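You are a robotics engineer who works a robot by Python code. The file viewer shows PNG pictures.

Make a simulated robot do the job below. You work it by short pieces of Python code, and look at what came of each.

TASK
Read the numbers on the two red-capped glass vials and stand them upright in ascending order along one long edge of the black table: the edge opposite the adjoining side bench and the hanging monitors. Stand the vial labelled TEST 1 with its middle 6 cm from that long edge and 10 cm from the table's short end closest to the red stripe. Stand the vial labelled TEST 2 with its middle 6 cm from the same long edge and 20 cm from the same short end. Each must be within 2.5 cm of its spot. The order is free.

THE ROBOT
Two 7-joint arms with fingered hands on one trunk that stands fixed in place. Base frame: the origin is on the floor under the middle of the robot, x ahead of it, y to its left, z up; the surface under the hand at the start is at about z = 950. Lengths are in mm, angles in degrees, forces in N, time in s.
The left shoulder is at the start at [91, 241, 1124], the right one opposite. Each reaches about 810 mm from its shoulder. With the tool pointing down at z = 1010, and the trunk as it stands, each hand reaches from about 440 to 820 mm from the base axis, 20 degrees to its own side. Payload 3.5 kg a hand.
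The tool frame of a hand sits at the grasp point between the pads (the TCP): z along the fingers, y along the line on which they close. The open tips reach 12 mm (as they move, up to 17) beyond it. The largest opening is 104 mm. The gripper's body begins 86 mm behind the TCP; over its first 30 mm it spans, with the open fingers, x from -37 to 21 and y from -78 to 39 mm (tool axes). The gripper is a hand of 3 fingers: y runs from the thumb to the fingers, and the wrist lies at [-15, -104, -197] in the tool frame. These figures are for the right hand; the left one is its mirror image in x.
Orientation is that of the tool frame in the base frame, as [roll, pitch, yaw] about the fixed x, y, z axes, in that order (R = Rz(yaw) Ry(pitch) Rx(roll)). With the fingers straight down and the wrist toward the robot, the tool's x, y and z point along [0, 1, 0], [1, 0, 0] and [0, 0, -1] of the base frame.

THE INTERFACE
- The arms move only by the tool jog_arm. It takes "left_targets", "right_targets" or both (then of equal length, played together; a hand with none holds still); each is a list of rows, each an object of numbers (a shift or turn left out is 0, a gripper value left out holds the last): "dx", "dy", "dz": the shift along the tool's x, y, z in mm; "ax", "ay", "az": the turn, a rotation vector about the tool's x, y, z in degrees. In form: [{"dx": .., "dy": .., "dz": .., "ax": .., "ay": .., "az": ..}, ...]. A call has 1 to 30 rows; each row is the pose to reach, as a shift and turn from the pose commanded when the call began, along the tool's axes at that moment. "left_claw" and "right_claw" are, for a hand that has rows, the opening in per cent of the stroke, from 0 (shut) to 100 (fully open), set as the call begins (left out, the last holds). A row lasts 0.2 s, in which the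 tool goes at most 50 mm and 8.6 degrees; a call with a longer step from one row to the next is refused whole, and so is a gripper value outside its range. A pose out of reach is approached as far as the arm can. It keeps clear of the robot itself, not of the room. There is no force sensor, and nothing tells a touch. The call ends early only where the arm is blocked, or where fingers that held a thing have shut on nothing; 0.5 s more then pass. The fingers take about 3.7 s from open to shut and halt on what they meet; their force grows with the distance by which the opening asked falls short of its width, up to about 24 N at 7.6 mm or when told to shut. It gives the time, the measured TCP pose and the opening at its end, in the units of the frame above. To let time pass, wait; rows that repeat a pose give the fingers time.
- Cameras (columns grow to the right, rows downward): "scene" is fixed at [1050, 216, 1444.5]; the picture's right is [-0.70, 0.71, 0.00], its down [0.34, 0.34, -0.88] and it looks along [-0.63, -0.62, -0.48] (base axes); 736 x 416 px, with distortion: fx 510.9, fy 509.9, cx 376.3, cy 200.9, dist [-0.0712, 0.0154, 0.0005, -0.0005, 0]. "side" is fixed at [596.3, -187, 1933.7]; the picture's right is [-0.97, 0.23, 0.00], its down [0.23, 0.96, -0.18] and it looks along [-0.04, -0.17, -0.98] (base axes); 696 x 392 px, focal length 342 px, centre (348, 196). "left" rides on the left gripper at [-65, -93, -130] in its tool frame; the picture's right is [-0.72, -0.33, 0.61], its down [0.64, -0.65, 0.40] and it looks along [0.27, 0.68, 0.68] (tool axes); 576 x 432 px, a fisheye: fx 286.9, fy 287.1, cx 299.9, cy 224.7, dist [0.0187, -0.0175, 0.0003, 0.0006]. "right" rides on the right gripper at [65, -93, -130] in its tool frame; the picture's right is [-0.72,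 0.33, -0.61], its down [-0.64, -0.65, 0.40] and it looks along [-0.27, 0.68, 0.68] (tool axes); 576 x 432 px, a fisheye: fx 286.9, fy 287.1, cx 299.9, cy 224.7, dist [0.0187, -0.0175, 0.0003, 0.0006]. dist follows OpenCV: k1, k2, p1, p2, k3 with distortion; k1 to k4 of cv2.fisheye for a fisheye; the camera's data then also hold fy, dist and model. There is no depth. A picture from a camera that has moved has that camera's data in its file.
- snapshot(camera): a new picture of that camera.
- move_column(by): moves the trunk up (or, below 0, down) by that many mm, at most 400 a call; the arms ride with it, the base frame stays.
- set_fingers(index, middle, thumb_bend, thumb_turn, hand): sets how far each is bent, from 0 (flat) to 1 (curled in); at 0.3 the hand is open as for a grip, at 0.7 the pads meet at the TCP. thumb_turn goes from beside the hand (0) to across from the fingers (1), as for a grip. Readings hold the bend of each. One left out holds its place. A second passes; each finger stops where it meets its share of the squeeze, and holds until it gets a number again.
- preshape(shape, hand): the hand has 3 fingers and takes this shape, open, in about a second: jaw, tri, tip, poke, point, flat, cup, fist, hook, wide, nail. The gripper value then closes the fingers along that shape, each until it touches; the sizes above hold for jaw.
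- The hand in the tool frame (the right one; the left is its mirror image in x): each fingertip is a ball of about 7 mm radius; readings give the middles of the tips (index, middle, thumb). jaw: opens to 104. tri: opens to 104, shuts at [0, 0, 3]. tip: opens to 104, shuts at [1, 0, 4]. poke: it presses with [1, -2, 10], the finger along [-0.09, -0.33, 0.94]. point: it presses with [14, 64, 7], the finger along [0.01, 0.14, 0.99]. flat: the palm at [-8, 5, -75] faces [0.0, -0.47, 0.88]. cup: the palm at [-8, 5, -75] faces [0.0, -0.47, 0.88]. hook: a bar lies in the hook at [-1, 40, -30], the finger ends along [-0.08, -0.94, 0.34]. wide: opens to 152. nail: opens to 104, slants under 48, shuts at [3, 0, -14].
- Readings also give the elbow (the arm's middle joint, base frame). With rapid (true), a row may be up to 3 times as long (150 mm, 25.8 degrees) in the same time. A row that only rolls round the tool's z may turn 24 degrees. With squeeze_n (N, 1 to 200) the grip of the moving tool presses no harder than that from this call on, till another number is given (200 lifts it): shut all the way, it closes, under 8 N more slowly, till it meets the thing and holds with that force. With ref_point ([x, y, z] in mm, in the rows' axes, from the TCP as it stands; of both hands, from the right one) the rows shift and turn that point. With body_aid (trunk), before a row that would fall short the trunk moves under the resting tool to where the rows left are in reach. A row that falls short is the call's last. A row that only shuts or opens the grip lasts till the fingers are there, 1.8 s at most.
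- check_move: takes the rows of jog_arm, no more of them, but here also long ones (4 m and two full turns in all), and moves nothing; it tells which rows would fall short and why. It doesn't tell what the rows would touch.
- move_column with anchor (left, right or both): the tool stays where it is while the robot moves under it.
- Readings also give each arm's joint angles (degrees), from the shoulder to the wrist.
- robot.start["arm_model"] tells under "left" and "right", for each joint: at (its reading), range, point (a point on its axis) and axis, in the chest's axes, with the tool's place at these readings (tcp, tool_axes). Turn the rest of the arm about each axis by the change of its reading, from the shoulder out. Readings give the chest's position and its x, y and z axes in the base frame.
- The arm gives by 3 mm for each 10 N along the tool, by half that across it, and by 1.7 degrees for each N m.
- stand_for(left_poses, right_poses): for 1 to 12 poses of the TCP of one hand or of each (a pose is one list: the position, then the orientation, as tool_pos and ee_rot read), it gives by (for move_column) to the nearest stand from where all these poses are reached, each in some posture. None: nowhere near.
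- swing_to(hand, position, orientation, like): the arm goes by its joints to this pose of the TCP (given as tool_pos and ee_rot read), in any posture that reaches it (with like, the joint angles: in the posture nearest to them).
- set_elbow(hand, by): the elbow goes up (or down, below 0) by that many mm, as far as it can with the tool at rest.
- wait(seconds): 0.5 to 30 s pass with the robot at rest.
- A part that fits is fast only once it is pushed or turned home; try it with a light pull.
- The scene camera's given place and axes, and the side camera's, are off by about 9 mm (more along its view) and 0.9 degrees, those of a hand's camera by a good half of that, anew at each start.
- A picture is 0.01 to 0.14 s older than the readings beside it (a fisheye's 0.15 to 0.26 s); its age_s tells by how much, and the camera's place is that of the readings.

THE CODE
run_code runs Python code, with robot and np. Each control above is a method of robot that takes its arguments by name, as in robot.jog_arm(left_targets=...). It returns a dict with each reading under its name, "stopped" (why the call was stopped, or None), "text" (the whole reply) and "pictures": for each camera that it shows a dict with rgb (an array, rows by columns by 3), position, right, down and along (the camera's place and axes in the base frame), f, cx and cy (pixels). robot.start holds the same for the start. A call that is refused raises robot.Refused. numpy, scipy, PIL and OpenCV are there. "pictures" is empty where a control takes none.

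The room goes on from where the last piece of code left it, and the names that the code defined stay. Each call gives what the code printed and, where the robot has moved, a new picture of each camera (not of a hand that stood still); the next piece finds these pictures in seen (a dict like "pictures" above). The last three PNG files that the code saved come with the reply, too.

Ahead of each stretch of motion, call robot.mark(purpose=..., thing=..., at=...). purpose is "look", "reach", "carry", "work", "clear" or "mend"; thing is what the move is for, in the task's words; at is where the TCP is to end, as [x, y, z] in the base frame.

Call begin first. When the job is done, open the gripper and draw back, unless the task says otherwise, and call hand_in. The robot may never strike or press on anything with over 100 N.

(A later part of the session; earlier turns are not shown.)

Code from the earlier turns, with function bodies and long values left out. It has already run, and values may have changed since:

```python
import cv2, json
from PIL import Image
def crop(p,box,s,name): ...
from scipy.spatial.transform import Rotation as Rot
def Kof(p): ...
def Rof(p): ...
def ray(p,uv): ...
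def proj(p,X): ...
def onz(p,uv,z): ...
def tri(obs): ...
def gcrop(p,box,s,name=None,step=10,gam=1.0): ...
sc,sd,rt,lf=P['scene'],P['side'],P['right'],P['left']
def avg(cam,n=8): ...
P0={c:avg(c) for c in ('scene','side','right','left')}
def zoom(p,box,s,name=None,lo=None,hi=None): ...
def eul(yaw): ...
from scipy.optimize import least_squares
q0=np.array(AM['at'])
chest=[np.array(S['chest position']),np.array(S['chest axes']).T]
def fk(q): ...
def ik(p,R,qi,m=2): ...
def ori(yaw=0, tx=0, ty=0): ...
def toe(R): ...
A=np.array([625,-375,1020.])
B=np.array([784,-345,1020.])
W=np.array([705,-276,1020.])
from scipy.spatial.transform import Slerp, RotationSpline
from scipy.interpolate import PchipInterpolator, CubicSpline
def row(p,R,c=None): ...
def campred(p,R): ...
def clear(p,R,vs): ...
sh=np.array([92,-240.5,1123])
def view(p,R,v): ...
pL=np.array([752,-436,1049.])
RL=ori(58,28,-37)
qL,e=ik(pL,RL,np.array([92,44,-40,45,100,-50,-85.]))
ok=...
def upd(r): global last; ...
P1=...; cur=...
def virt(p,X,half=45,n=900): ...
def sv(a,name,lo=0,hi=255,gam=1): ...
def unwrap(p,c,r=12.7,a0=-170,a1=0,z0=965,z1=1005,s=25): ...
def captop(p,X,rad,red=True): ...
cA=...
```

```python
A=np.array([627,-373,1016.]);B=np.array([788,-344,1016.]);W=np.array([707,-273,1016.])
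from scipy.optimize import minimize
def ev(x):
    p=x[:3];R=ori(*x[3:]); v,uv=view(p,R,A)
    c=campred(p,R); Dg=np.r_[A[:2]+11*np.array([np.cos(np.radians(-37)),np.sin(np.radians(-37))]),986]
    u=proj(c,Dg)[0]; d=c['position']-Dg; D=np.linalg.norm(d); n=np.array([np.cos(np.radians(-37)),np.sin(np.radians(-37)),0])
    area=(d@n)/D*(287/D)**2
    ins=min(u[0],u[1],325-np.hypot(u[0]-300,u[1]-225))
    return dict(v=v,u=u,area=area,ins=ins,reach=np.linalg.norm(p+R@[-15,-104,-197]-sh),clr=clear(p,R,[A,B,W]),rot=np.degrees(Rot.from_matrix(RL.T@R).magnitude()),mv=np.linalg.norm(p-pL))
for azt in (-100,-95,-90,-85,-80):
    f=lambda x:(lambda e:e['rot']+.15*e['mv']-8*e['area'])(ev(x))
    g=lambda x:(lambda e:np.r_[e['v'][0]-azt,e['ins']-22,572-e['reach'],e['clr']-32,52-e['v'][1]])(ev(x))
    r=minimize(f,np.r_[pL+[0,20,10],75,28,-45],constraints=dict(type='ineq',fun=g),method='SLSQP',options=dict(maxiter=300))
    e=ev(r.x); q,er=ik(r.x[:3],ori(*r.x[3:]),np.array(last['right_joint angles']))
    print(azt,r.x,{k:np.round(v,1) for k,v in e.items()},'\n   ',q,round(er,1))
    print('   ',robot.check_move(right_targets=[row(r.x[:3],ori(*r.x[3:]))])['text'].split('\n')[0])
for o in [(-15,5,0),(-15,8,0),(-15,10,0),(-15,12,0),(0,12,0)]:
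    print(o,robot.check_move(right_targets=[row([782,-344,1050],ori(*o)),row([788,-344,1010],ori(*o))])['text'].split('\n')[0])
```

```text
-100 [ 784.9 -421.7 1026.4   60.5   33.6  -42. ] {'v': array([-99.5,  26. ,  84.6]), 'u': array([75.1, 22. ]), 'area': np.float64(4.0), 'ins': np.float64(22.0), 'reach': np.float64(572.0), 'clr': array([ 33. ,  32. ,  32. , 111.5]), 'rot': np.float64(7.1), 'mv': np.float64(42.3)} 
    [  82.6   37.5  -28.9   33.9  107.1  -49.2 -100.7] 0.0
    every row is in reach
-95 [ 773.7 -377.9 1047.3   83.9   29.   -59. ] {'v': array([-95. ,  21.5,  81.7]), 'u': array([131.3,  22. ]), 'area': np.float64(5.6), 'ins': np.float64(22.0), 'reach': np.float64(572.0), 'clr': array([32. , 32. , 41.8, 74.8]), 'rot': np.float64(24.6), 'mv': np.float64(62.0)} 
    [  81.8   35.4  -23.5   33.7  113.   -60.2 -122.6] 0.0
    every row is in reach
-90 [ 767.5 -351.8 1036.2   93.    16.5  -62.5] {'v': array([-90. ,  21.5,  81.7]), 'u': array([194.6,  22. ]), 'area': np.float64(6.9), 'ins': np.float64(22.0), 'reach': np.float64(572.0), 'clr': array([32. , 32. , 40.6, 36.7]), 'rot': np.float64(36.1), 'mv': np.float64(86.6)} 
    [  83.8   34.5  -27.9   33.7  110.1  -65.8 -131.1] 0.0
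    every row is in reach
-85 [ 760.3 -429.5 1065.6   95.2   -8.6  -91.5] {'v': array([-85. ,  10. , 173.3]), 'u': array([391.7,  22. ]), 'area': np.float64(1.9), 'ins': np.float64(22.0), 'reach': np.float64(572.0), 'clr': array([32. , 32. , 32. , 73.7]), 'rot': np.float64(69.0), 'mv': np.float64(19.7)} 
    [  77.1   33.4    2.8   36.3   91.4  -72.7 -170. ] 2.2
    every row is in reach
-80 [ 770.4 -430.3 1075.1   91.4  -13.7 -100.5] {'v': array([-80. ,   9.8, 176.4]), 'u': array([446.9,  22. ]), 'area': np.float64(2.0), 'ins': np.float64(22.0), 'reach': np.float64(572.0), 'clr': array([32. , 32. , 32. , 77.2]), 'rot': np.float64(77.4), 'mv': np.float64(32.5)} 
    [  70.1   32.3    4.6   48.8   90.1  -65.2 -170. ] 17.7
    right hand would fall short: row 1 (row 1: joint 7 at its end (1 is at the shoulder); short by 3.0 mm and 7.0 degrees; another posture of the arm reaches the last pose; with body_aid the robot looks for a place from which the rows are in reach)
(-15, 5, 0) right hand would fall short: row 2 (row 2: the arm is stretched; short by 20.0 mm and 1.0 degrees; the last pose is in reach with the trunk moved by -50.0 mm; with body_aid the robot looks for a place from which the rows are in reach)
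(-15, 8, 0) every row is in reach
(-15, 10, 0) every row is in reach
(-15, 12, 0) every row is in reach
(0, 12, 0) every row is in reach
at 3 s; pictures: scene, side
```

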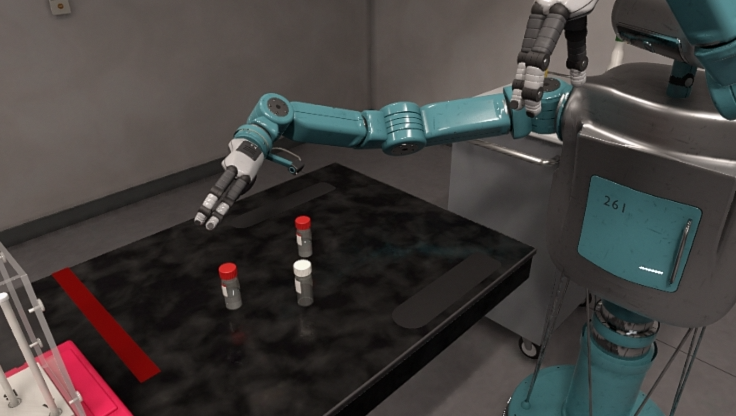

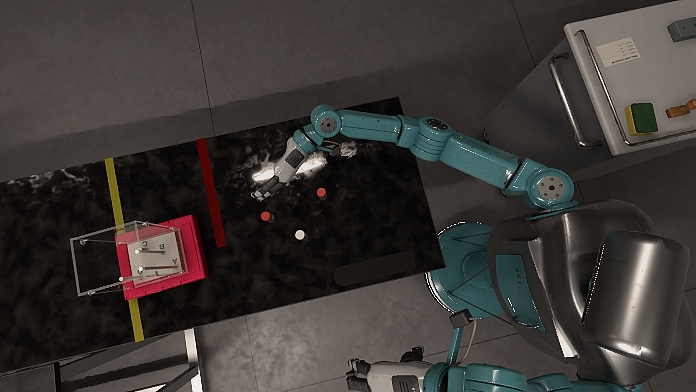

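```python
def path(wps,v=35,w=7.0,ease=(True,True),n=None):
    ps=np.array([cur[0]]+[np.array(a[0],float) for a in wps]); Rs=Rot.from_matrix([cur[1]]+[a[1] for a in wps])
    seg=[max(np.linalg.norm(ps[i+1]-ps[i])/(wps[i][2] if len(wps[i])>2 else v),np.degrees((Rs[i].inv()*Rs[i+1]).magnitude())/w,1e-3) for i in range(len(wps))]
    t=np.r_[0,np.cumsum(seg)]; fp=PchipInterpolator(t,ps); fr=Slerp(t,Rs)
    N=n or int(np.ceil(t[-1]+.5*sum(ease))); st=np.ones(N)
    if ease[0]: st[0]=.5
    if ease[1]: st[-1]=.5
    ts=np.minimum(np.cumsum(st)/st.sum()*t[-1],t[-1])
    return [(fp(s),fr(s).as_matrix()) for s in ts]
def go(pl,**kw):
    global cur
    r=robot.jog_arm(right_targets=[row(p,R) for p,R in pl],**kw); upd(r)
    pm=np.array(r['right_tool_pos']); Rm=Rot.from_euler('xyz',r['right_ee_rot'],degrees=True).as_matrix()
    print(' err',pm-pl[-1][0],round(np.degrees(Rot.from_matrix(Rm.T@pl[-1][1]).magnitude()),2))
    if r['stopped'] or np.linalg.norm(pm-pl[-1][0])>5: print(r['text']); cur=[pm,Rm]
    else: cur=[np.array(pl[-1][0]),pl[-1][1]]
    return r
f=lambda x:(lambda e:e['rot']+.15*e['mv']-8*e['area'])(ev(x))
g=lambda x:(lambda e:np.r_[e['v'][0]+95,e['ins']-28,574-e['reach'],e['clr']-42,52-e['v'][1]])(ev(x))
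o=minimize(f,np.r_[774,-378,1055,84,29,-59],constraints=dict(type='ineq',fun=g),method='SLSQP',options=dict(maxiter=300))
e=ev(o.x); print(o.x,{k:np.round(v,1) for k,v in e.items()})
pl=path([(o.x[:3],ori(*o.x[3:]))],v=20,w=6)
cl=np.array([clear(p,R,[A,B,W]) for p,R in pl]); print(cl)
t=robot.check_move(right_targets=[row(p,R) for p,R in pl])['text']; print(t)
if o.success and cl.min()>35 and e['rot']<40 and 'every row' in t:
    robot.mark(purpose='look',thing='number on the near red-capped vial',at=o.x[:3].round().tolist())
    go(pl,right_claw=60)
    P2=avg('right'); sv(virt(P2,np.r_[A[:2],985]),'a.png',0,150)
```

```text
[ 768.6 -377.1 1051.8   87.3   23.9  -60. ] {'v': array([-95. ,  25. ,  94.8]), 'u': array([136.8,  28. ]), 'area': np.float64(4.1), 'ins': np.float64(28.0), 'reach': np.float64(574.0), 'clr': array([42. , 42. , 42.9, 69.9]), 'rot': np.float64(28.4), 'mv': np.float64(61.2)}
[[ 60.7  62.7  48.  115.9]
 [ 61.5  56.5  44.1 104.5]
 [ 60.2  51.1  42.7  93.8]
 [ 52.3  46.6  42.2  83.7]
 [ 45.2  43.2  42.2  74.3]
 [ 42.   42.   42.9  69.9]]
every row is in reach
right fingertips at the last pose, as now bent (base frame): [[771.0, -321.0, 1069.0], [780.0, -327.0, 1083.0], [768.0, -431.0, 1027.0]]
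None t 5.0 [768.7, -376.9, 1051.8] [138.2, 52.4, 142.2] w 60.9 
 q [85.9, 34.8, -25.5, 28.8, 111.3, -65.2, -127.2] elbow [348.3, -401.6, 1079.2] chest [72.5, -0.1, 1126.6] 
 tips [[6.2, 38.0, 4.7], [-11.3, 38.8, 3.8], [0.3, -38.1, 3.1]]
 err [ 0.1  0.2 -0. ] 0.23
at 5 s; pictures: scene, right, side, a.png
```

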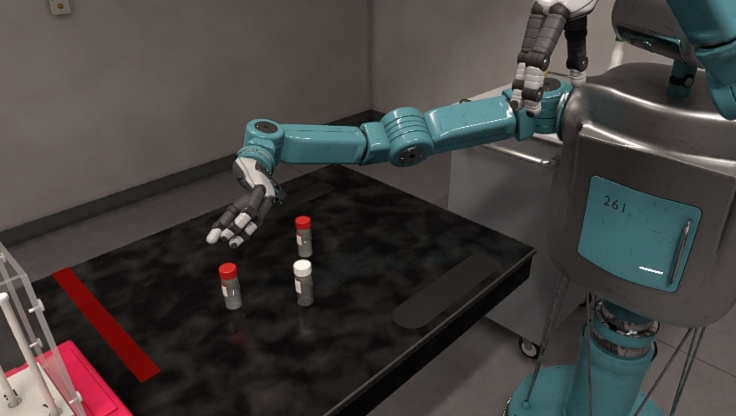

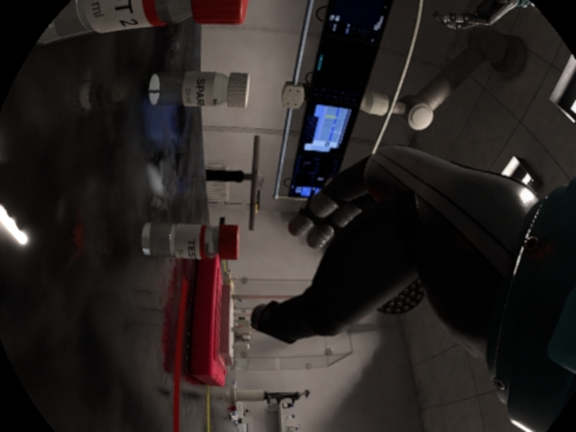

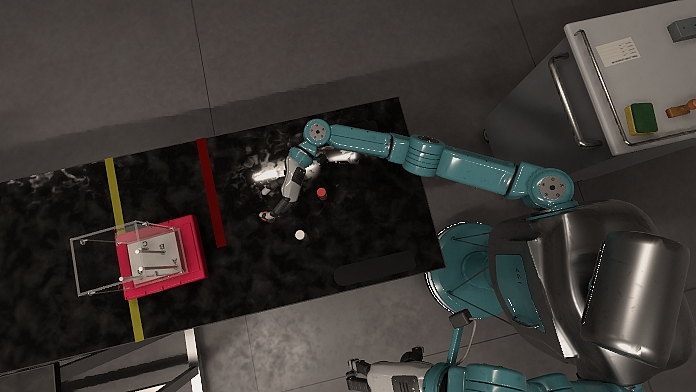

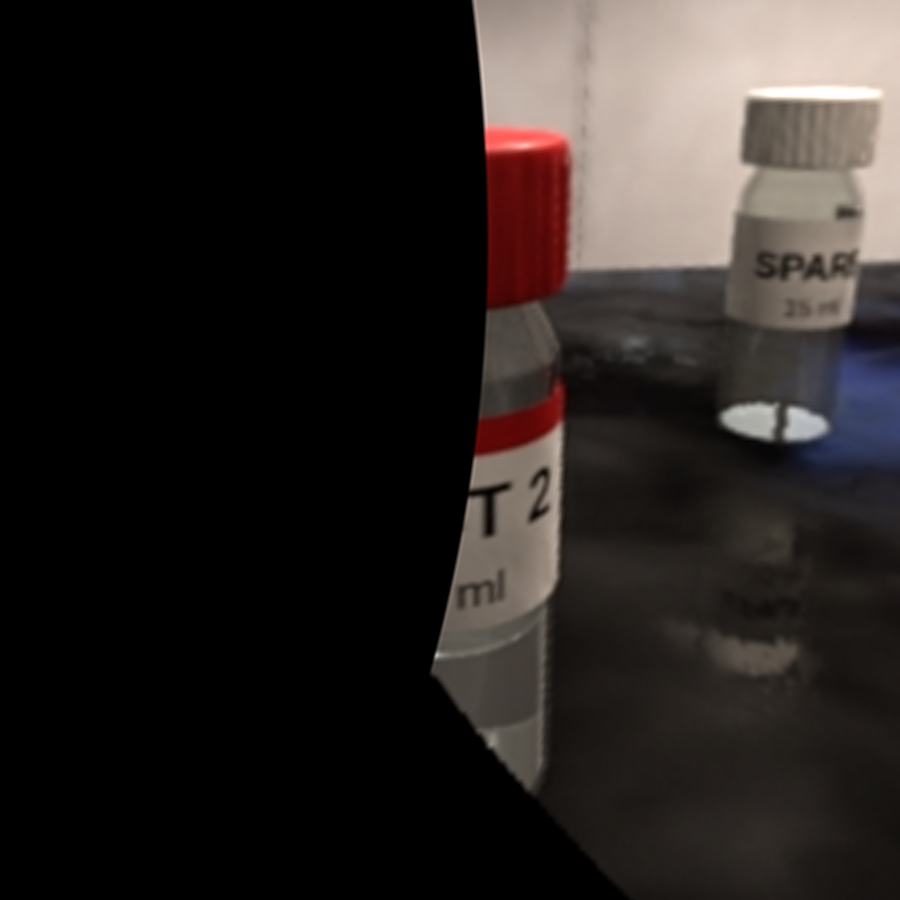

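```python
gcrop(P2,(130,180,380,350),5.5,'a.png',gam=.55)
gcrop(P2,(130,55,270,125),9,'b.png',gam=.6)
gcrop(P1,(60,15,260,230),5.5,'c.png',gam=.6)
```

```text
at 5 s; pictures: a.png, b.png, c.png
```

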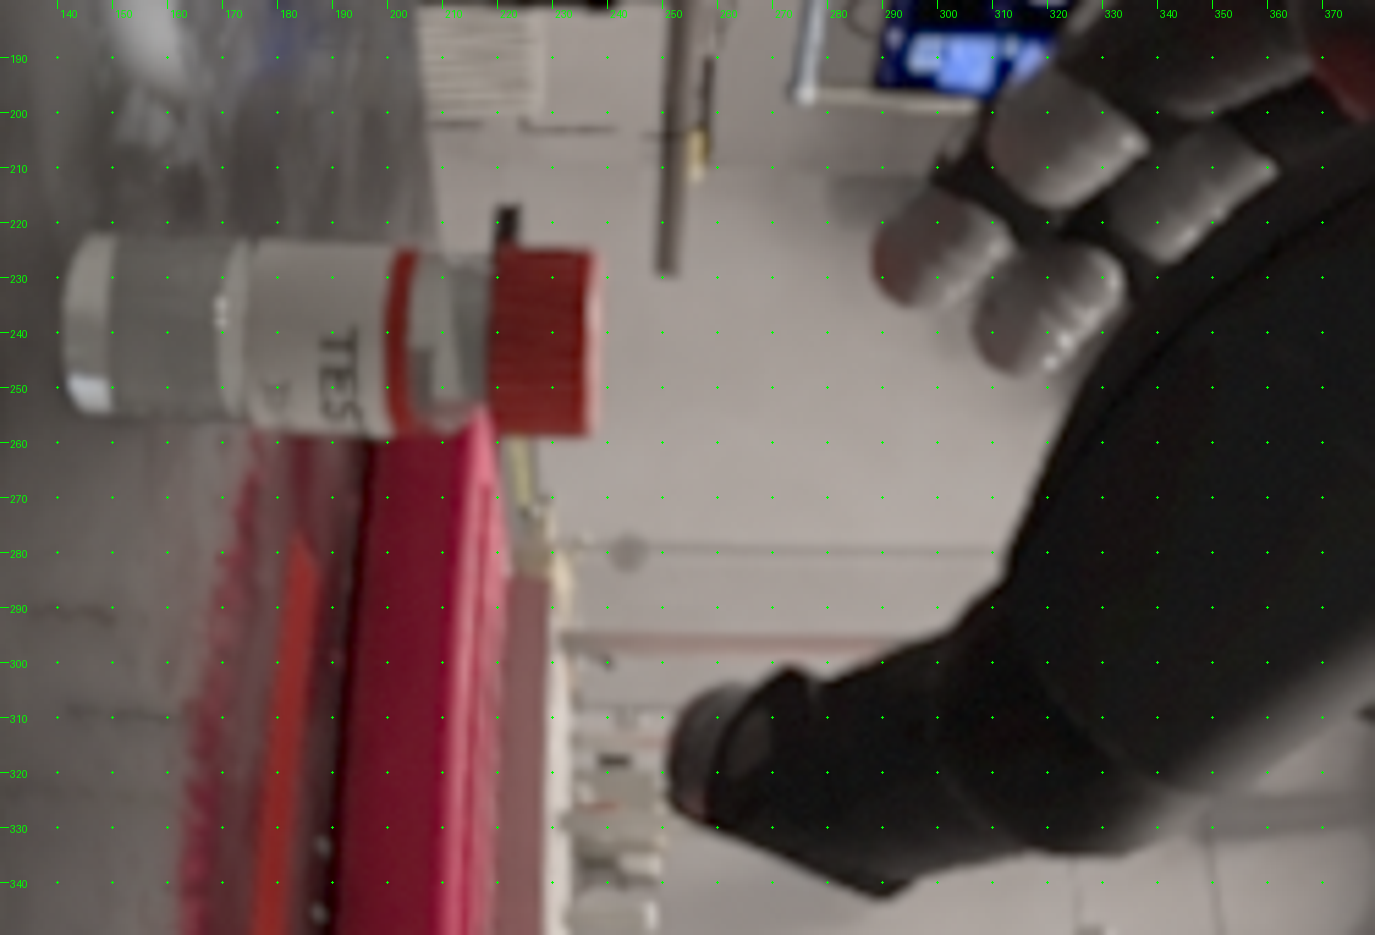

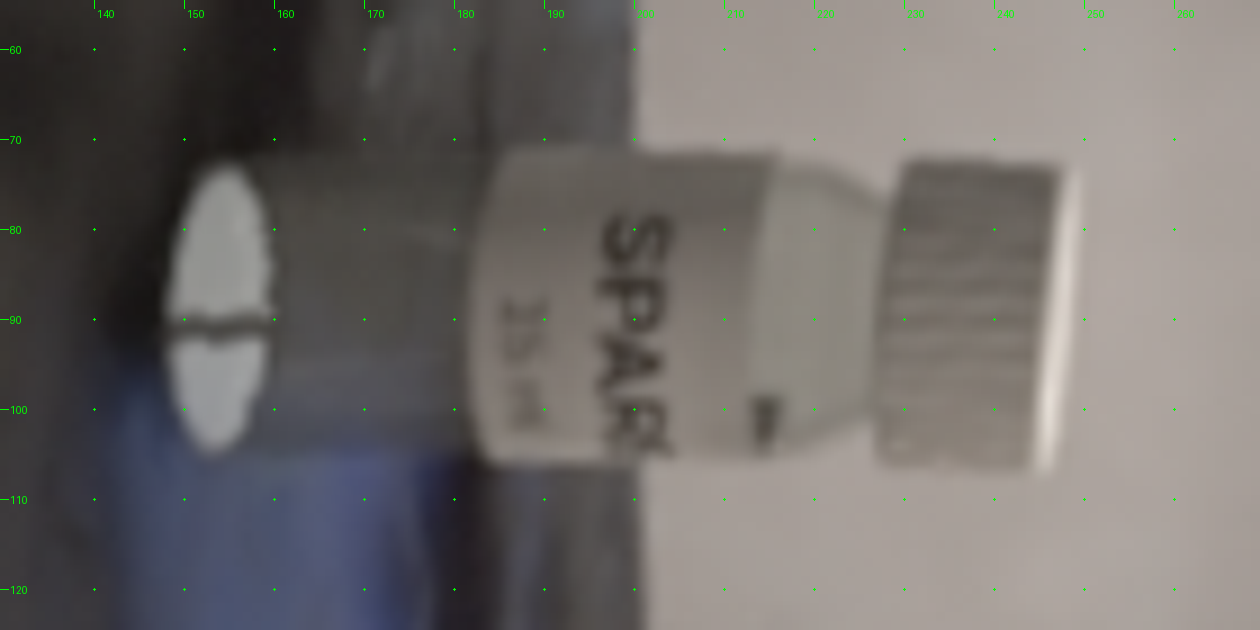

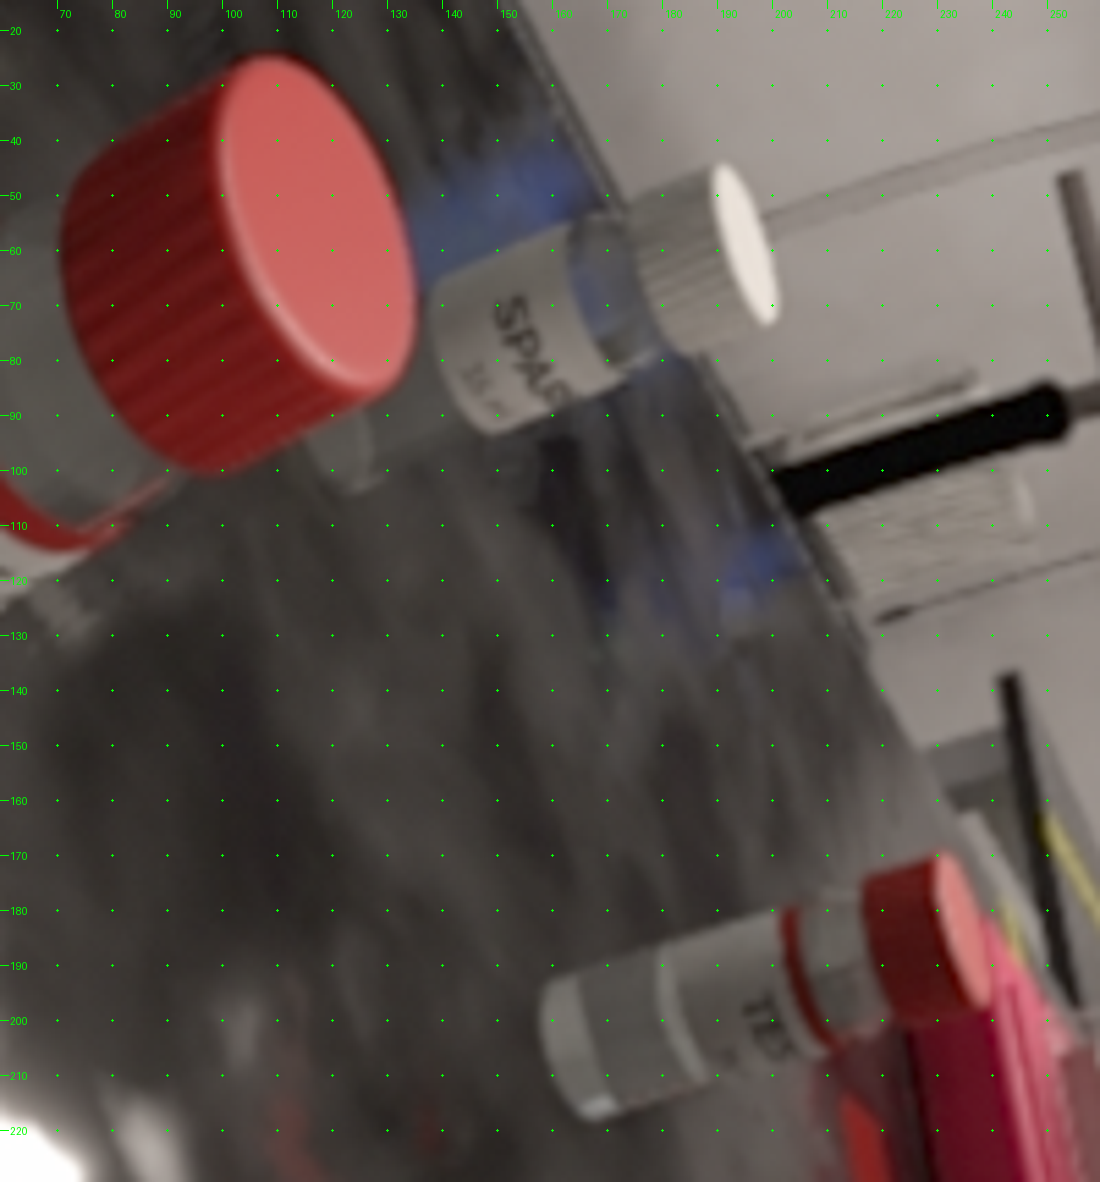

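```python
tipsW=np.array(last['right_tool_pos'])+np.array(last['right_fingertips'])@Rot.from_euler('xyz',last['right_ee_rot'],degrees=True).as_matrix().T
print('tips proj',proj(P2,tipsW))
r0=P0['right']
OBS=[('scene',sc,'At',(302.2,219.3)),('side',sd,'At',(321,191.7)),('right',r0,'At',(259.4,126.5)),('left',lf,'At',(568,144.1)),('right',P1,'At',(117.6,55.3)),
('scene',sc,'Bt',(227,266.8)),('side',sd,'Bt',(265,215.5)),('right',r0,'Bt',(282,87.6)),('left',lf,'Bt',(490.8,108.3)),('right',P1,'Bt',(234.6,183.6)),('right',P2,'Bt',(237.4,242.1)),
('scene',sc,'Wt',(301.8,263.8)),('side',sd,'Wt',(299.3,234.5)),('right',r0,'Wt',(239.5,75.6)),('left',lf,'Wt',(499.4,153.6)),('right',P1,'Wt',(195.2,58.7)),('right',P2,'Wt',(247.3,90)),
('right',P2,'Wb',(153.5,88.8)),('right',P2,'Bb',(146.5,238.3)),('right',P1,'Bb',(164.2,205.3)),('right',r0,'Wb',(223.2,99)),('left',lf,'Wb',(502.3,176)),('scene',sc,'Wb',(304.8,301)),('scene',sc,'Ab',(305,252.8)),('scene',sc,'Bb',(233.2,304.2)),('right',r0,'Ab',(240,149.8)),
('scene',sc,'cR',(335,162)),('side',sd,'cR',(398,96.5)),('right',r0,'cR',(285.5,378)),('scene',sc,'cL',(535.5,247.5)),('side',sd,'cL',(445.2,266.3)),('right',r0,'cL',(4.5,137.5))]
FIX=[('right',P2,tipsW[0],(298,225.5)),('right',P2,tipsW[1],(316,238.5)),('right',P2,tipsW[2],(264,317))]
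cams=['scene','side','right','left']
def corr(p,x):
    c=dict(p); M=Rof(p); c['position']=p['position']+M@x[:3]; M=M@Rot.from_rotvec(np.radians(x[3:])).as_matrix()
    c.update(right=M[:,0],down=M[:,1],along=M[:,2]); return c
def ptsof(y):
    d={}
    for i,n in enumerate(['A','B','W','A2','B2']): d[n+'t']=np.r_[y[2*i:2*i+2],y[10]]; d[n+'b']=np.r_[y[2*i:2*i+2],y[11]]
    d['cR']=np.r_[y[12:14],y[11]]; d['cL']=np.r_[y[14:16],y[11]]; return d
y0=np.r_[A[:2],B[:2],W[:2],535,-566,435,-566,1016,950,335,-626,335,-102]
def res(x):
    C={c:x[6*i:6*i+6] for i,c in enumerate(cams)}; d=ptsof(x[24:]); r=[]
    for c,p,n,uv in OBS: r+=list((proj(corr(p,C[c]),d[n])[0]-uv)/(0.9 if c=='right' else .5))
    for c,p,X,uv in FIX: r+=list((proj(corr(p,C[c]),X)[0]-uv)/2.)
    for c in cams: r+=list(C[c]/(np.array([6,6,9,.6,.6,.6]) if c in('scene','side') else np.array([3,3,4,.35,.35,.35])))
    return np.r_[r,(x[24:]-y0)/1000]
def ba():
    global CC,PT
    s=least_squares(res,np.r_[np.zeros(24),y0]); CC={c:s.x[6*i:6*i+6] for i,c in enumerate(cams)}; PT=ptsof(s.x[24:])
    print(CC); print(PT); print('sd',np.sqrt(np.diag(np.linalg.inv(s.jac.T@s.jac)))[24:]); print(s.fun[:2*len(OBS)+2*len(FIX)])
ba()
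c=corr(P2,CC['right']); D=np.linalg.norm(PT['Bt']-c['position'])
ang=lambda a,b: np.arccos(ray(c,a)[1]@ray(c,b)[1])
print('cap dia',D*ang((228,224.8),(228,259)),'cap h',(D-11)*ang((218.3,242),(236.3,242)),'body',D*ang((190,223.3),(189,258.5)))
s_=corr(sd,CC['side'])
for uv in [(398,96.5),(300,117),(240,129.8),(105,159),(445.2,266.3),(372,119.5),(378,134),(340,126),(343,141.5),(298,142)]: print(uv,onz(s_,uv,PT['cR'][2]))
```

```text
tips proj [[302.7 232.2]
 [321.6 246.7]
 [266.9 333.4]]
{'scene': array([-5.1,  4.1, -7.1,  0.2,  0.3,  0.2]), 'side': array([ 1.1, -1.3,  0.4,  0.3,  0.2, -0.1]), 'right': array([ 2.2,  4.5, -7.4, -0.4,  0.2,  0.4]), 'left': array([ 0.3,  2.1, -0.4, -0.1,  0. ,  0.2])}
{'At': array([ 622.7, -379.3, 1017.4]), 'Ab': array([ 622.7, -379.3,  949.7]), 'Bt': array([ 783.4, -349.7, 1017.4]), 'Bb': array([ 783.4, -349.7,  949.7]), 'Wt': array([ 703.1, -279.3, 1017.4]), 'Wb': array([ 703.1, -279.3,  949.7]), 'A2t': array([ 535. , -566. , 1017.4]), 'A2b': array([ 535. , -566. ,  949.7]), 'B2t': array([ 435. , -566. , 1017.4]), 'B2b': array([ 435. , -566. ,  949.7]), 'cR': array([ 327.8, -632.6,  949.7]), 'cL': array([ 329.5, -102.8,  949.7])}
sd [   0.9    1.1    1.1    1.     0.8    1.3 1000.  1000.  1000.  1000.     0.8    1.     1.7    1.7    1.5    2.1]
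[ 0.1 -0.1 -0.3  0.1  0.1  0.1  0.2  0.1 -0.2  0.  -0.4  0.4  0.1  0.2  0.3 -0.  -0.2 -0.   0.2 -0.7 -0.5  1.  -0.2  0.2  0.5 -0.5 -0.1  0.2 -0.   0.3 -0.3
 -0.8  0.8  1.3  1.2 -0.  -1.4 -0.3 -0.1 -0.7 -0.2  0.6  0.  -0.2  0.2 -0.4 -0.1  0.8  0.1 -0.4  0.1 -0.   0.4 -0.5 -0.3 -0.2  0.1 -0.3 -0.1  0.  -0.   0.4
  0.1  0.5  0.2 -1.   0.4 -0.5 -0.1  1.1]
cap dia 24.005837279079312 cap h 12.055763503724316 body 24.343376461178963
(398, 96.5) [ 327.6 -632.1  949.7]
(300, 117) [ 636.6 -635.4  949.7]
(240, 129.8) [ 822.2 -636.5  949.7]
(105, 159) [1229.4 -637.8  949.7]
(445.2, 266.3) [ 329.3 -103.4  949.7]
(372, 119.5) [ 424.3 -577.2  949.7]
(378, 134) [ 417.8 -527.9  949.7]
(340, 126) [ 524.2 -579.1  949.7]
(343, 141.5) [ 526.5 -528.9  949.7]
(298, 142) [ 658.9 -558.4  949.7]
at 5 s; pictures: none, as the robot has not moved
```

```python
FIX0=FIX; FIX=[]; ba(); FIX=FIX0
A=np.array([624.5,-377,1017.]);B=np.array([785,-347,1017.]);W=np.array([705,-277,1017.])
tp=np.array([[6,17,4.4],[-11,17,4],[0,-19,3.1]])
for o in [(-15,9,0),(-35,4,16),(-35,5,15),(-30,6,12),(-30,5,15),(-35,5,17),(-40,3,20),(-35,4,20)]:
    R=ori(*o)
    print(o,(tp@R.T)[:,2],[round(np.linalg.norm(np.array(p)+R@[-15,-104,-197]-sh)) for p in ([782,-352,1045],[788,-345,1015])],robot.check_move(right_targets=[row([760,-370,1070],ori(30,15,-20)),row([782,-352,1045],R),row([788,-345,1015],R),row([788,-345,1035],R)])['text'].split('\n')[0])
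```

```text
{'scene': array([-4.8,  6.3, -8. ,  0.2,  0.3,  0.2]), 'side': array([ 1. , -0.6,  1.6,  0.2,  0.2, -0.1]), 'right': array([-0. ,  3.7, -5.7, -0.4,  0.2,  0.4]), 'left': array([ 0. ,  2.7,  1.1, -0.2, -0.1,  0.2])}
{'At': array([ 623.7, -377.5, 1015.5]), 'Ab': array([ 623.7, -377.5,  947.7]), 'Bt': array([ 784.4, -347.9, 1015.5]), 'Bb': array([ 784.4, -347.9,  947.7]), 'Wt': array([ 704.1, -277.5, 1015.5]), 'Wb': array([ 704.1, -277.5,  947.7]), 'A2t': array([ 535. , -566. , 1015.5]), 'A2b': array([ 535. , -566. ,  947.7]), 'B2t': array([ 435. , -566. , 1015.5]), 'B2b': array([ 435. , -566. ,  947.7]), 'cR': array([ 328.8, -630.6,  947.7]), 'cL': array([ 330.4, -100.9,  947.7])}
sd [   1.2    2.     1.3    1.9    1.1    2.  1000.  1000.  1000.  1000.     1.8    1.9    2.1    2.4    1.6    2.7]
[ 0.  -0.2 -0.3  0.1  0.2  0.   0.1  0.1 -0.2 -0.1 -0.4  0.5  0.1  0.2  0.3 -0.  -0.2  0.   0.3 -0.7 -0.4  1.  -0.2  0.2  0.5 -0.5 -0.1  0.2 -0.1  0.4 -0.3
 -0.8  0.8  1.2  1.1 -0.  -1.4 -0.2 -0.1 -0.6 -0.1  0.6  0.1 -0.3  0.2 -0.4 -0.1  0.7  0.2 -0.4  0.2 -0.   0.5 -0.6 -0.2 -0.2  0.1 -0.4 -0.1  0.  -0.1  0.4
  0.1  0.5]
(-15, 9, 0) [-1.7 -1.3 -6. ] [573, 574] every row is in reach
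(-35, 4, 16) [-1.4 -5.7 -4.3] [573, 573] every row is in reach
(-35, 5, 15) [-1.2 -5.2 -4.6] [571, 571] every row is in reach
(-30, 6, 12) [-1.3 -4.4 -5. ] [573, 573] every row is in reach
(-30, 5, 15) [-1.2 -5.2 -4.6] [573, 573] every row is in reach
(-35, 5, 17) [-1.  -5.5 -4.6] [568, 569] every row is in reach
(-40, 3, 20) [-1.2 -6.6 -3.9] [568, 569] every row is in reach
(-35, 4, 20) [-0.9 -6.3 -4.2] [567, 567] every row is in reach
at 5 s; pictures: scene, side
```

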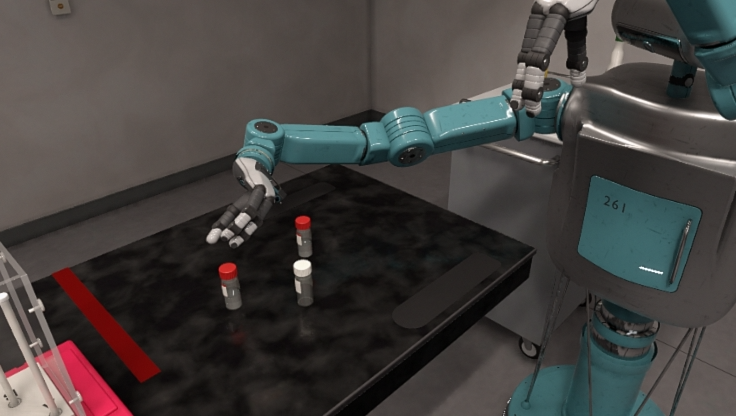

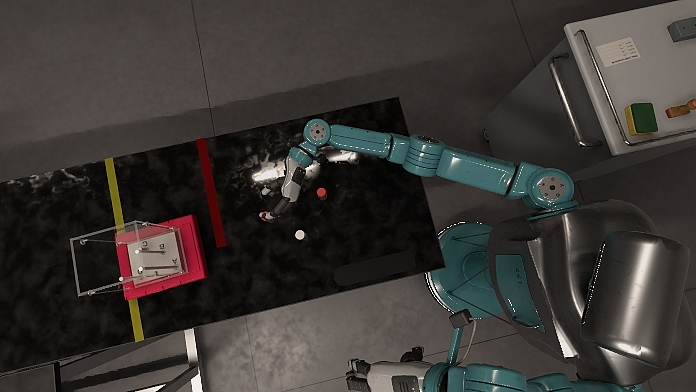

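```python
hand=np.array([[6,38,4,9],[-11,39,4,9],[0,-38,3,10],[-3,50,-30,20],[-3,45,-65,24],[-3,20,-100,28],[0,-48,-35,14],[0,-50,-80,22],[-8,-30,-120,40],[-12,-70,-165,42],[-15,-104,-197,55],[65,-93,-130,30]],float)
RB=ori(-35,4.5,16); G=np.array([-2,0,3.7]); wr=np.array([-15,-104,-197.])
pB=np.r_[784,-348.5,1010.5]-RB@G; print(pB)
pPre=pB+[-3,-3,33]
pl=path([([766,-368,1062],Slerp([0,1],Rot.from_matrix([cur[1],RB]))(.3).as_matrix()),([768,-360,1060],Slerp([0,1],Rot.from_matrix([cur[1],RB]))(.7).as_matrix()),(pPre,RB)],w=8.2)
for p,R in pl: print(p,clear(p,R,[A,B,W]),round(np.linalg.norm(p+R@wr-sh)),p+R@wr)
qa=np.array(last['right_joint angles']); qb,e=ik(pPre,RB,np.array([96,20,-28,30,25,-70,35.])); print(qb,e)
for s in np.linspace(0,1,11):
    pp,RR,js=fk(qa+(qb-qa)*s); print(round(s,1),pp,clear(pp,RR,[A,B,W]),js[3])
```

```text
[ 784.3 -347.6 1014.6]
[ 768.2 -376.  1053.5] [45.4 28.9 34.7 73.7] 566 [ 594.  -502.2 1113.5]
[ 767.3 -373.8 1056.7] [53.3 13.7 40.3 81. ] 551 [ 585.2 -487.2 1118.4]
[ 766.6 -371.7 1059.4] [62.6  5.4 40.  88.3] 538 [ 578.  -471.9 1124.3]
[ 766.2 -369.7 1061.3] [72.6  7.4 38.4 94.1] 527 [ 572.5 -456.5 1130.8]
[ 766. -368. 1062.] [77.4 16.4 36.8 98.2] 518 [ 569.  -441.2 1137.4]
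[ 766.1 -366.5 1061.9] [77.  29.  35.3 91.9] 511 [ 567.4 -426.4 1144.4]
[ 766.2 -365.2 1061.8] [76.9 44.1 34.1 85.9] 507 [ 567.7 -412.4 1152.3]
[ 766.5 -364.  1061.5] [77.2 60.3 33.2 80.5] 505 [ 569.8 -399.2 1161. ]
[ 766.9 -362.8 1061.1] [78.  68.6 32.5 75.2] 506 [ 573.7 -386.9 1170.3]
[ 767.4 -361.5 1060.6] [79.1 71.3 32.1 69.5] 509 [ 579.4 -375.8 1180.1]
[ 768. -360. 1060.] [80.5 75.2 31.9 64.1] 515 [ 586.6 -365.8 1190.1]
[ 769.3 -358.2 1058.7] [81.7 80.4 31.1 59. ] 523 [ 596.1 -357.2 1199.5]
[ 771.9 -356.2 1056.3] [82.2 86.8 29.2 54.7] 534 [ 608.  -349.9 1207.8]
[ 775.3 -354.1 1053.1] [82.1 94.1 26.6 51.4] 548 [ 621.9 -344.3 1215. ]
[ 779.2 -351.8 1049.5] [ 81.9 102.1  24.1  49.4] 563 [ 637.1 -340.4 1221.3]
[ 781.3 -350.6 1047.6] [ 81.7 106.2  23.1  49. ] 571 [ 645.  -339.1 1224.1]
[ 97.   18.8 -29.5  35.3  22.4 -73.2  39.2] 0.0036755708884992746
0.0 [ 769.9 -377.7 1050.5] [40.5 38.8 30.4 70. ] [ 344.4 -402.7 1079.2]
0.1 [ 766.  -362.8 1031.7] [51.2 20.2 15.5 56.8] [ 349.6 -395.3 1082.9]
0.2 [ 761.2 -352.  1016.7] [37.9 10.2  8.8 49.2] [ 354.5 -387.9 1086.8]
0.3 [ 756.6 -344.7 1005.9] [28.4 15.7  3.3 47.6] [ 359.1 -380.3 1090.9]
0.4 [ 753.2 -340.   999.4] [24.4 32.1  2.8 51.7] [ 363.5 -372.6 1095.2]
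0.5 [ 751.8 -337.4  997.2] [25.2 48.2 -0.9 57.8] [ 367.5 -364.8 1099.8]
0.6 [ 752.9 -336.6  999. ] [30.  54.3 -6.6 49.5] [ 371.3 -356.9 1104.5]
0.7 [ 756.7 -337.4 1004.8] [38.2 60.4 -9.  42.4] [ 374.8 -348.9 1109.4]
0.8 [ 763.1 -340.  1014.6] [49.3 71.7 -5.3 37.8] [ 377.9 -340.8 1114.4]
0.9 [ 771.6 -344.4 1028.7] [63.6 87.2  4.7 38.2] [ 380.8 -332.6 1119.6]
1.0 [ 781.3 -350.6 1047.6] [ 81.7 106.3  23.1  49. ] [ 383.3 -324.4 1124.9]
at 5 s; pictures: none, as the robot has not moved
```

```python
sl=Slerp([0,1],Rot.from_matrix([cur[1],RB])); N=17; st=np.ones(N); st[[0,-1]]=.5; ss=np.minimum(np.cumsum(st)/st.sum(),1)
Rs=[sl(s).as_matrix() for s in ss]
def mk(x): return [(cur[0]+(pPre-cur[0])*s+4*s*(1-s)*(x[:3]+x[3:]*(s-.5)),R) for s,R in zip(ss,Rs)]
def g(x):
    return np.concatenate([np.r_[clear(p,R,[A,B,W])-[35,35,22,35],575-np.linalg.norm(p+R@wr-sh)] for p,R in mk(x)])
o=minimize(lambda x:x[:3]@x[:3]+.3*x[3:]@x[3:],np.array([10,0,20,0,0,0.]),constraints=dict(type='ineq',fun=g),method='SLSQP')
pl=mk(o.x); print(o.success,o.x)
for p,R in pl: print(p,clear(p,R,[A,B,W]),round(np.linalg.norm(p+R@wr-sh)))
t=robot.check_move(right_targets=[row(p,R) for p,R in pl]+[row(pB,RB)])['text']; print(t)
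if g(o.x).min()>-1 and 'every row' in t and np.abs(o.x[:3]).max()<50:
    robot.mark(purpose='reach',thing='vial labelled TEST 1',at=pB.round().tolist())
    go(pl,right_claw=55)
    P3=avg('right'); sc3=avg('scene',4); L3=last
    gcrop(P3,(190,190,370,350),6,'a.png',gam=.6); gcrop(sc3,(170,190,300,320),7,'b.png',gam=.7)
```

```text
True [-20.6 -36.2  20.   23.5  41.4 -22.8]
[ 765.2 -383.  1055.4] [47.2 37.  36.5 77.7] 567
[ 759.6 -392.7 1061.4] [57.5 35.8 45.1 91.4] 555
[ 755.5 -399.6 1065.9] [ 67.9  35.   52.2 103.1] 543
[ 752.8 -404.  1069. ] [ 78.4  35.   57.8 110.9] 532
[ 751.3 -406.3 1070.9] [ 86.5  36.5  61.6 117.2] 523
[ 751.  -406.5 1071.7] [ 86.8  40.1  63.7 121.9] 516
[ 751.7 -405.  1071.5] [ 86.6  46.3  64.1 125.2] 511
[ 753.3 -402.  1070.5] [ 85.9  54.9  63.1 118.1] 507
[ 755.5 -397.8 1068.8] [ 85.1  65.5  60.8 109.7] 507
[ 758.4 -392.6 1066.6] [ 84.1  67.3  56.2 100.4] 508
[ 761.6 -386.6 1063.9] [83.1 68.8 48.5 90.6] 513
[ 765.2 -380.  1061. ] [82.2 72.3 40.8 80.7] 519
[ 768.9 -373.2 1057.8] [81.4 77.8 33.8 71.3] 528
[ 772.7 -366.3 1054.7] [81.  84.8 28.1 62.7] 539
[ 776.3 -359.7 1051.7] [80.9 93.  24.4 55.7] 551
[ 779.7 -353.4 1048.9] [ 81.3 101.8  23.   50.7] 564
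[ 781.3 -350.6 1047.6] [ 81.7 106.2  23.1  49. ] 571
every row is in reach
right fingertips at the last pose, as now bent (base frame): [[819.0, -364.0, 1015.0], [811.0, -378.0, 1011.0], [754.0, -325.0, 1009.0]]
None t 8.9 [780.7, -352.0, 1047.9] [175.6, -16.1, 56.3] w 56.8 
 q [100.4, 22.3, -46.5, 34.0, 37.1, -70.2, 43.4] elbow [378.1, -333.4, 1140.6] chest [71.2, -1.5, 1128.9] 
 tips [[7.2, 35.5, 4.2], [-10.2, 36.6, 4.6], [0.0, -37.2, 2.8]]
 err [-0.6 -1.4  0.3] 0.32
at 9 s; pictures: scene, right, side, a.png, b.png
```

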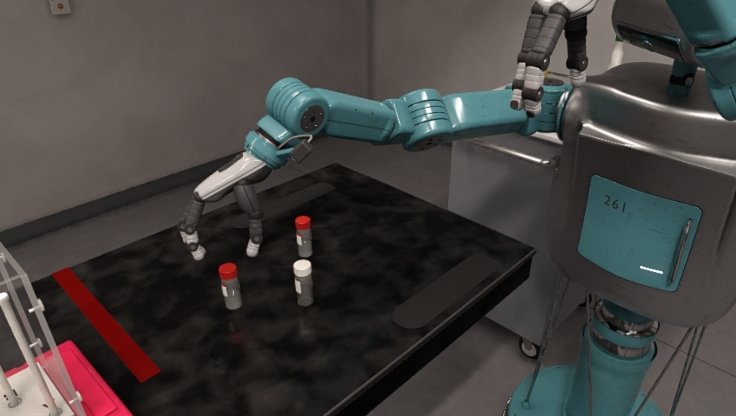

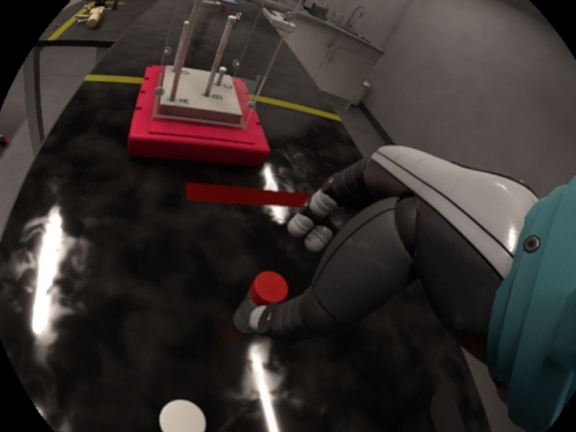

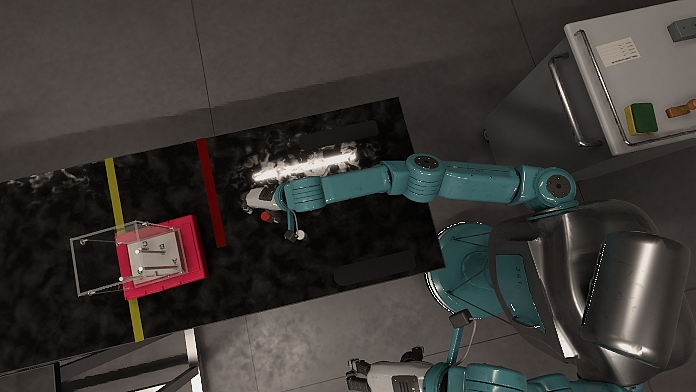

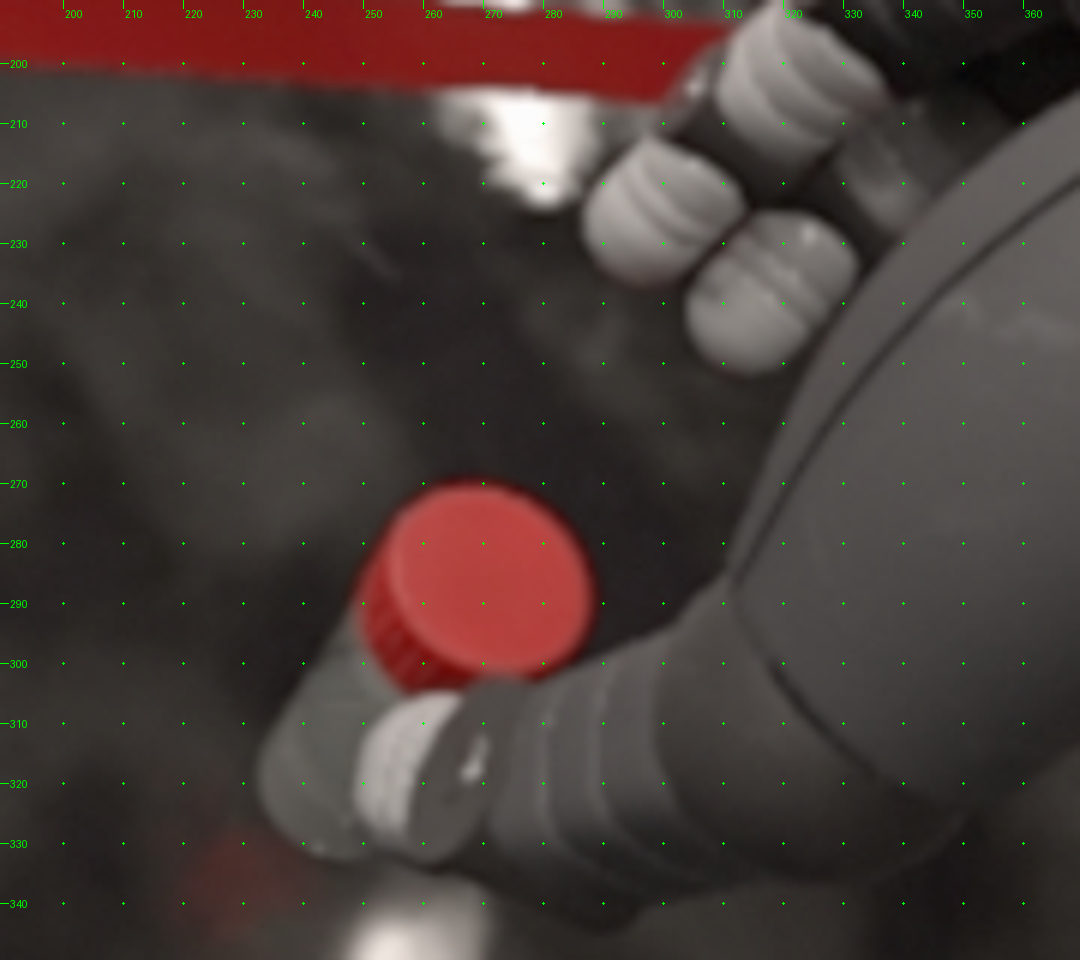

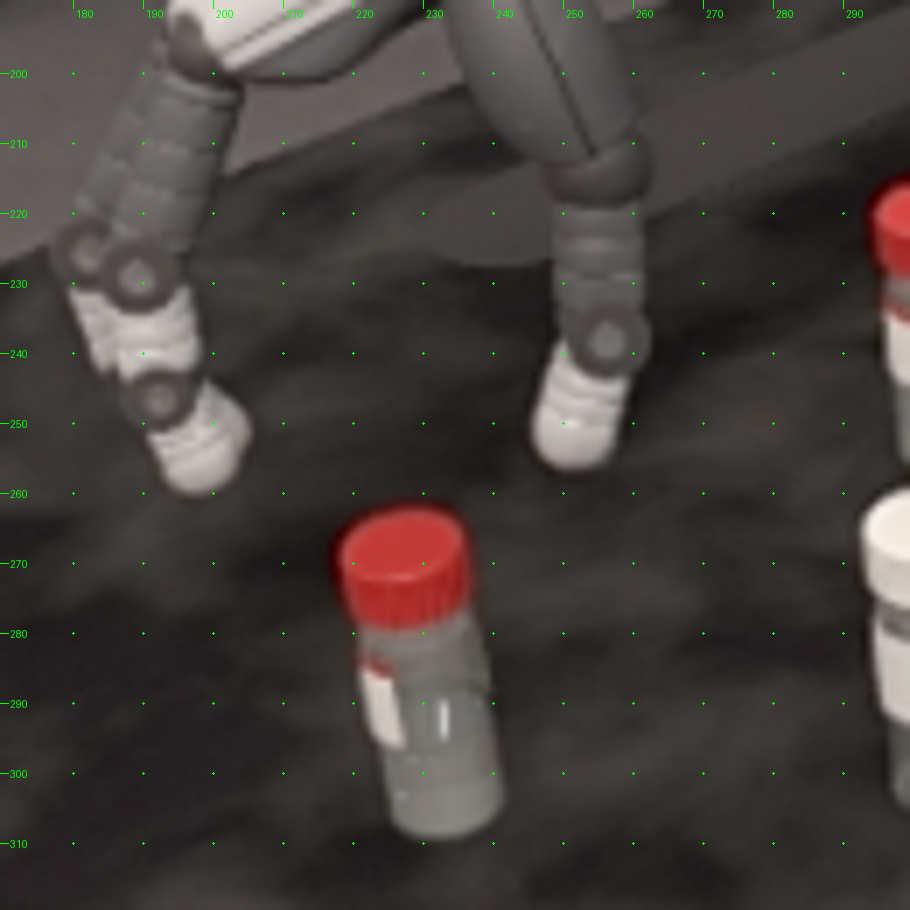

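```python
def tw(r): return np.array(r['right_tool_pos'])+np.array(r['right_fingertips'])@Rot.from_euler('xyz',r['right_ee_rot'],degrees=True).as_matrix().T
T3=tw(L3); print(T3)
print(proj(corr(P3,CC['right']),[PT['Bt'],PT['Wt'],PT['Bb'],*T3]),proj(corr(sc,CC['scene']),T3))
_,m=captop(P3,W,34,False) if False else (None,None)
a=P3['rgb']; yy,xx=np.mgrid[:432,:576]; m=(np.hypot(xx-182,yy-421)<32)&(a.min(2)>90)
cs=max(cv2.findContours(m.astype(np.uint8),cv2.RETR_EXTERNAL,cv2.CHAIN_APPROX_NONE)[0],key=len)[:,0]; el=cv2.fitEllipse(cs[cs[:,1]<431]); print(el)
OBS+=[('right',P3,'Bt',(271,286.5)),('right',P3,'Wt',el[0]),('right',P3,'Bb',(245.8,320))]
FIX=FIX0[:2]+[('right',P3,T3[0],(297,226.5)),('right',P3,T3[1],(314,241.3)),('scene',sc,T3[0],(197.8,254.3)),('scene',sc,T3[2],(251.3,251))]
ba()
```

```text
[[ 814.5 -365.7 1048.5]
 [ 806.2 -380.2 1043.4]
 [ 750.9 -330.2 1042.5]]
[[271.8 289.9]
 [185.  424.6]
 [246.5 322.5]
 [302.4 228.4]
 [319.9 242.8]
 [271.8 324.1]] [[197.7 251.3]
 [198.6 248. ]
 [251.3 246.9]]
((182.08314514160156, 421.26416015625), (41.65550231933594, 46.85360336303711), 122.64391326904297)
{'scene': array([-4.1,  3.1, -8.6,  0.2,  0.2,  0.2]), 'side': array([ 1.1, -1.5, -1.1,  0.3,  0.2, -0.1]), 'right': array([ 3.6,  4.9, -7.3, -0.3,  0.1,  0.4]), 'left': array([-0.4,  2. , -0.9, -0.1,  0. ,  0.1])}
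{'At': array([ 623.1, -379.3, 1018.3]), 'Ab': array([ 623.1, -379.3,  950.4]), 'Bt': array([ 783.9, -349.6, 1018.3]), 'Bb': array([ 783.9, -349.6,  950.4]), 'Wt': array([ 703.4, -278.9, 1018.3]), 'Wb': array([ 703.4, -278.9,  950.4]), 'A2t': array([ 535. , -566. , 1018.3]), 'A2b': array([ 535. , -566. ,  950.4]), 'B2t': array([ 435. , -566. , 1018.3]), 'B2b': array([ 435. , -566. ,  950.4]), 'cR': array([ 328.3, -632.9,  950.4]), 'cL': array([ 329.3, -102.8,  950.4])}
sd [   0.7    0.8    0.6    0.5    0.6    0.7 1000.  1000.  1000.  1000.     0.7    0.8    1.5    1.6    1.4    1.9]
[-0.  -0.1 -0.3 -0.   0.2 -0.1  0.4 -0.  -0.1 -0.1 -0.6  0.4 -0.   0.1  0.4 -0.1 -0.2 -0.2  0.3 -0.9 -0.7  1.2 -0.1  0.3  0.5 -0.4 -0.2 -0.  -0.1  0.4 -0.2
 -1.   0.5  1.6  1.3  0.3 -1.4 -0.2 -0.  -0.9 -0.2  0.5 -0.  -0.1  0.4 -0.2 -0.1  0.8  0.1 -0.4  0.1 -0.1  0.5 -0.4 -0.3 -0.2  0.1 -0.3 -0.1 -0.1  0.   0.4
  0.1  0.3 -0.2  0.3  0.4  0.2 -0.1  0.2 -0.5 -1.  -0.3 -0.5  0.3  0.3  0.6  0.1  0.2 -0.4  0.2 -0.9]
at 9 s; pictures: none, as the robot has not moved
```

```python
A,B,W=PT['At'].copy(),PT['Bt'].copy(),PT['Wt'].copy()
pB=np.r_[B[:2],1011.5]-RB@G+[0.3,0.7,-0.1]; print(pB)
robot.mark(purpose='reach',thing='vial labelled TEST 1',at=pB.round().tolist())
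go(path([(pB,RB)],v=14),right_claw=40)
go([(pB,RB)],right_claw=0,squeeze_n=10)
P4=avg('right',4); sc4=avg('scene',4); L4=last; print(tw(last))
gcrop(P4,(190,190,370,350),6,'a.png',gam=.6); gcrop(sc4,(170,190,300,320),7,'b.png',gam=.7)
```

```text
[ 784.5 -348.  1015.5]
None t 10.2 [784.8, -349.2, 1014.5] [175.5, -15.9, 56.3] w 41.6 
 q [96.3, 22.8, -46.4, 36.3, 36.1, -67.9, 45.3] elbow [377.7, -337.1, 1115.5] chest [71.2, -1.6, 1128.9] 
 tips [[6.2, 27.6, 4.0], [-11.3, 28.2, 3.5], [-0.1, -29.2, 2.9]]
 err [ 0.3 -1.2 -1. ] 0.19
None t 12.0 [784.5, -347.6, 1017.7] [175.5, -15.9, 56.3] w 17.4 
 q [96.4, 22.7, -46.4, 36.1, 36.1, -67.9, 45.2] elbow [377.7, -337.1, 1115.5] chest [71.2, -1.5, 1128.9] 
 tips [[5.9, 13.4, 3.7], [-10.7, 14.7, 4.1], [1.7, -18.3, 3.0]]
 err [0.  0.4 2.2] 0.19
[[ 799.4 -349.9 1016.8]
 [ 791.7 -363.8 1011.9]
 [ 771.1 -335.2 1013.9]]
at 12 s; pictures: scene, right, side, a.png, b.png
```

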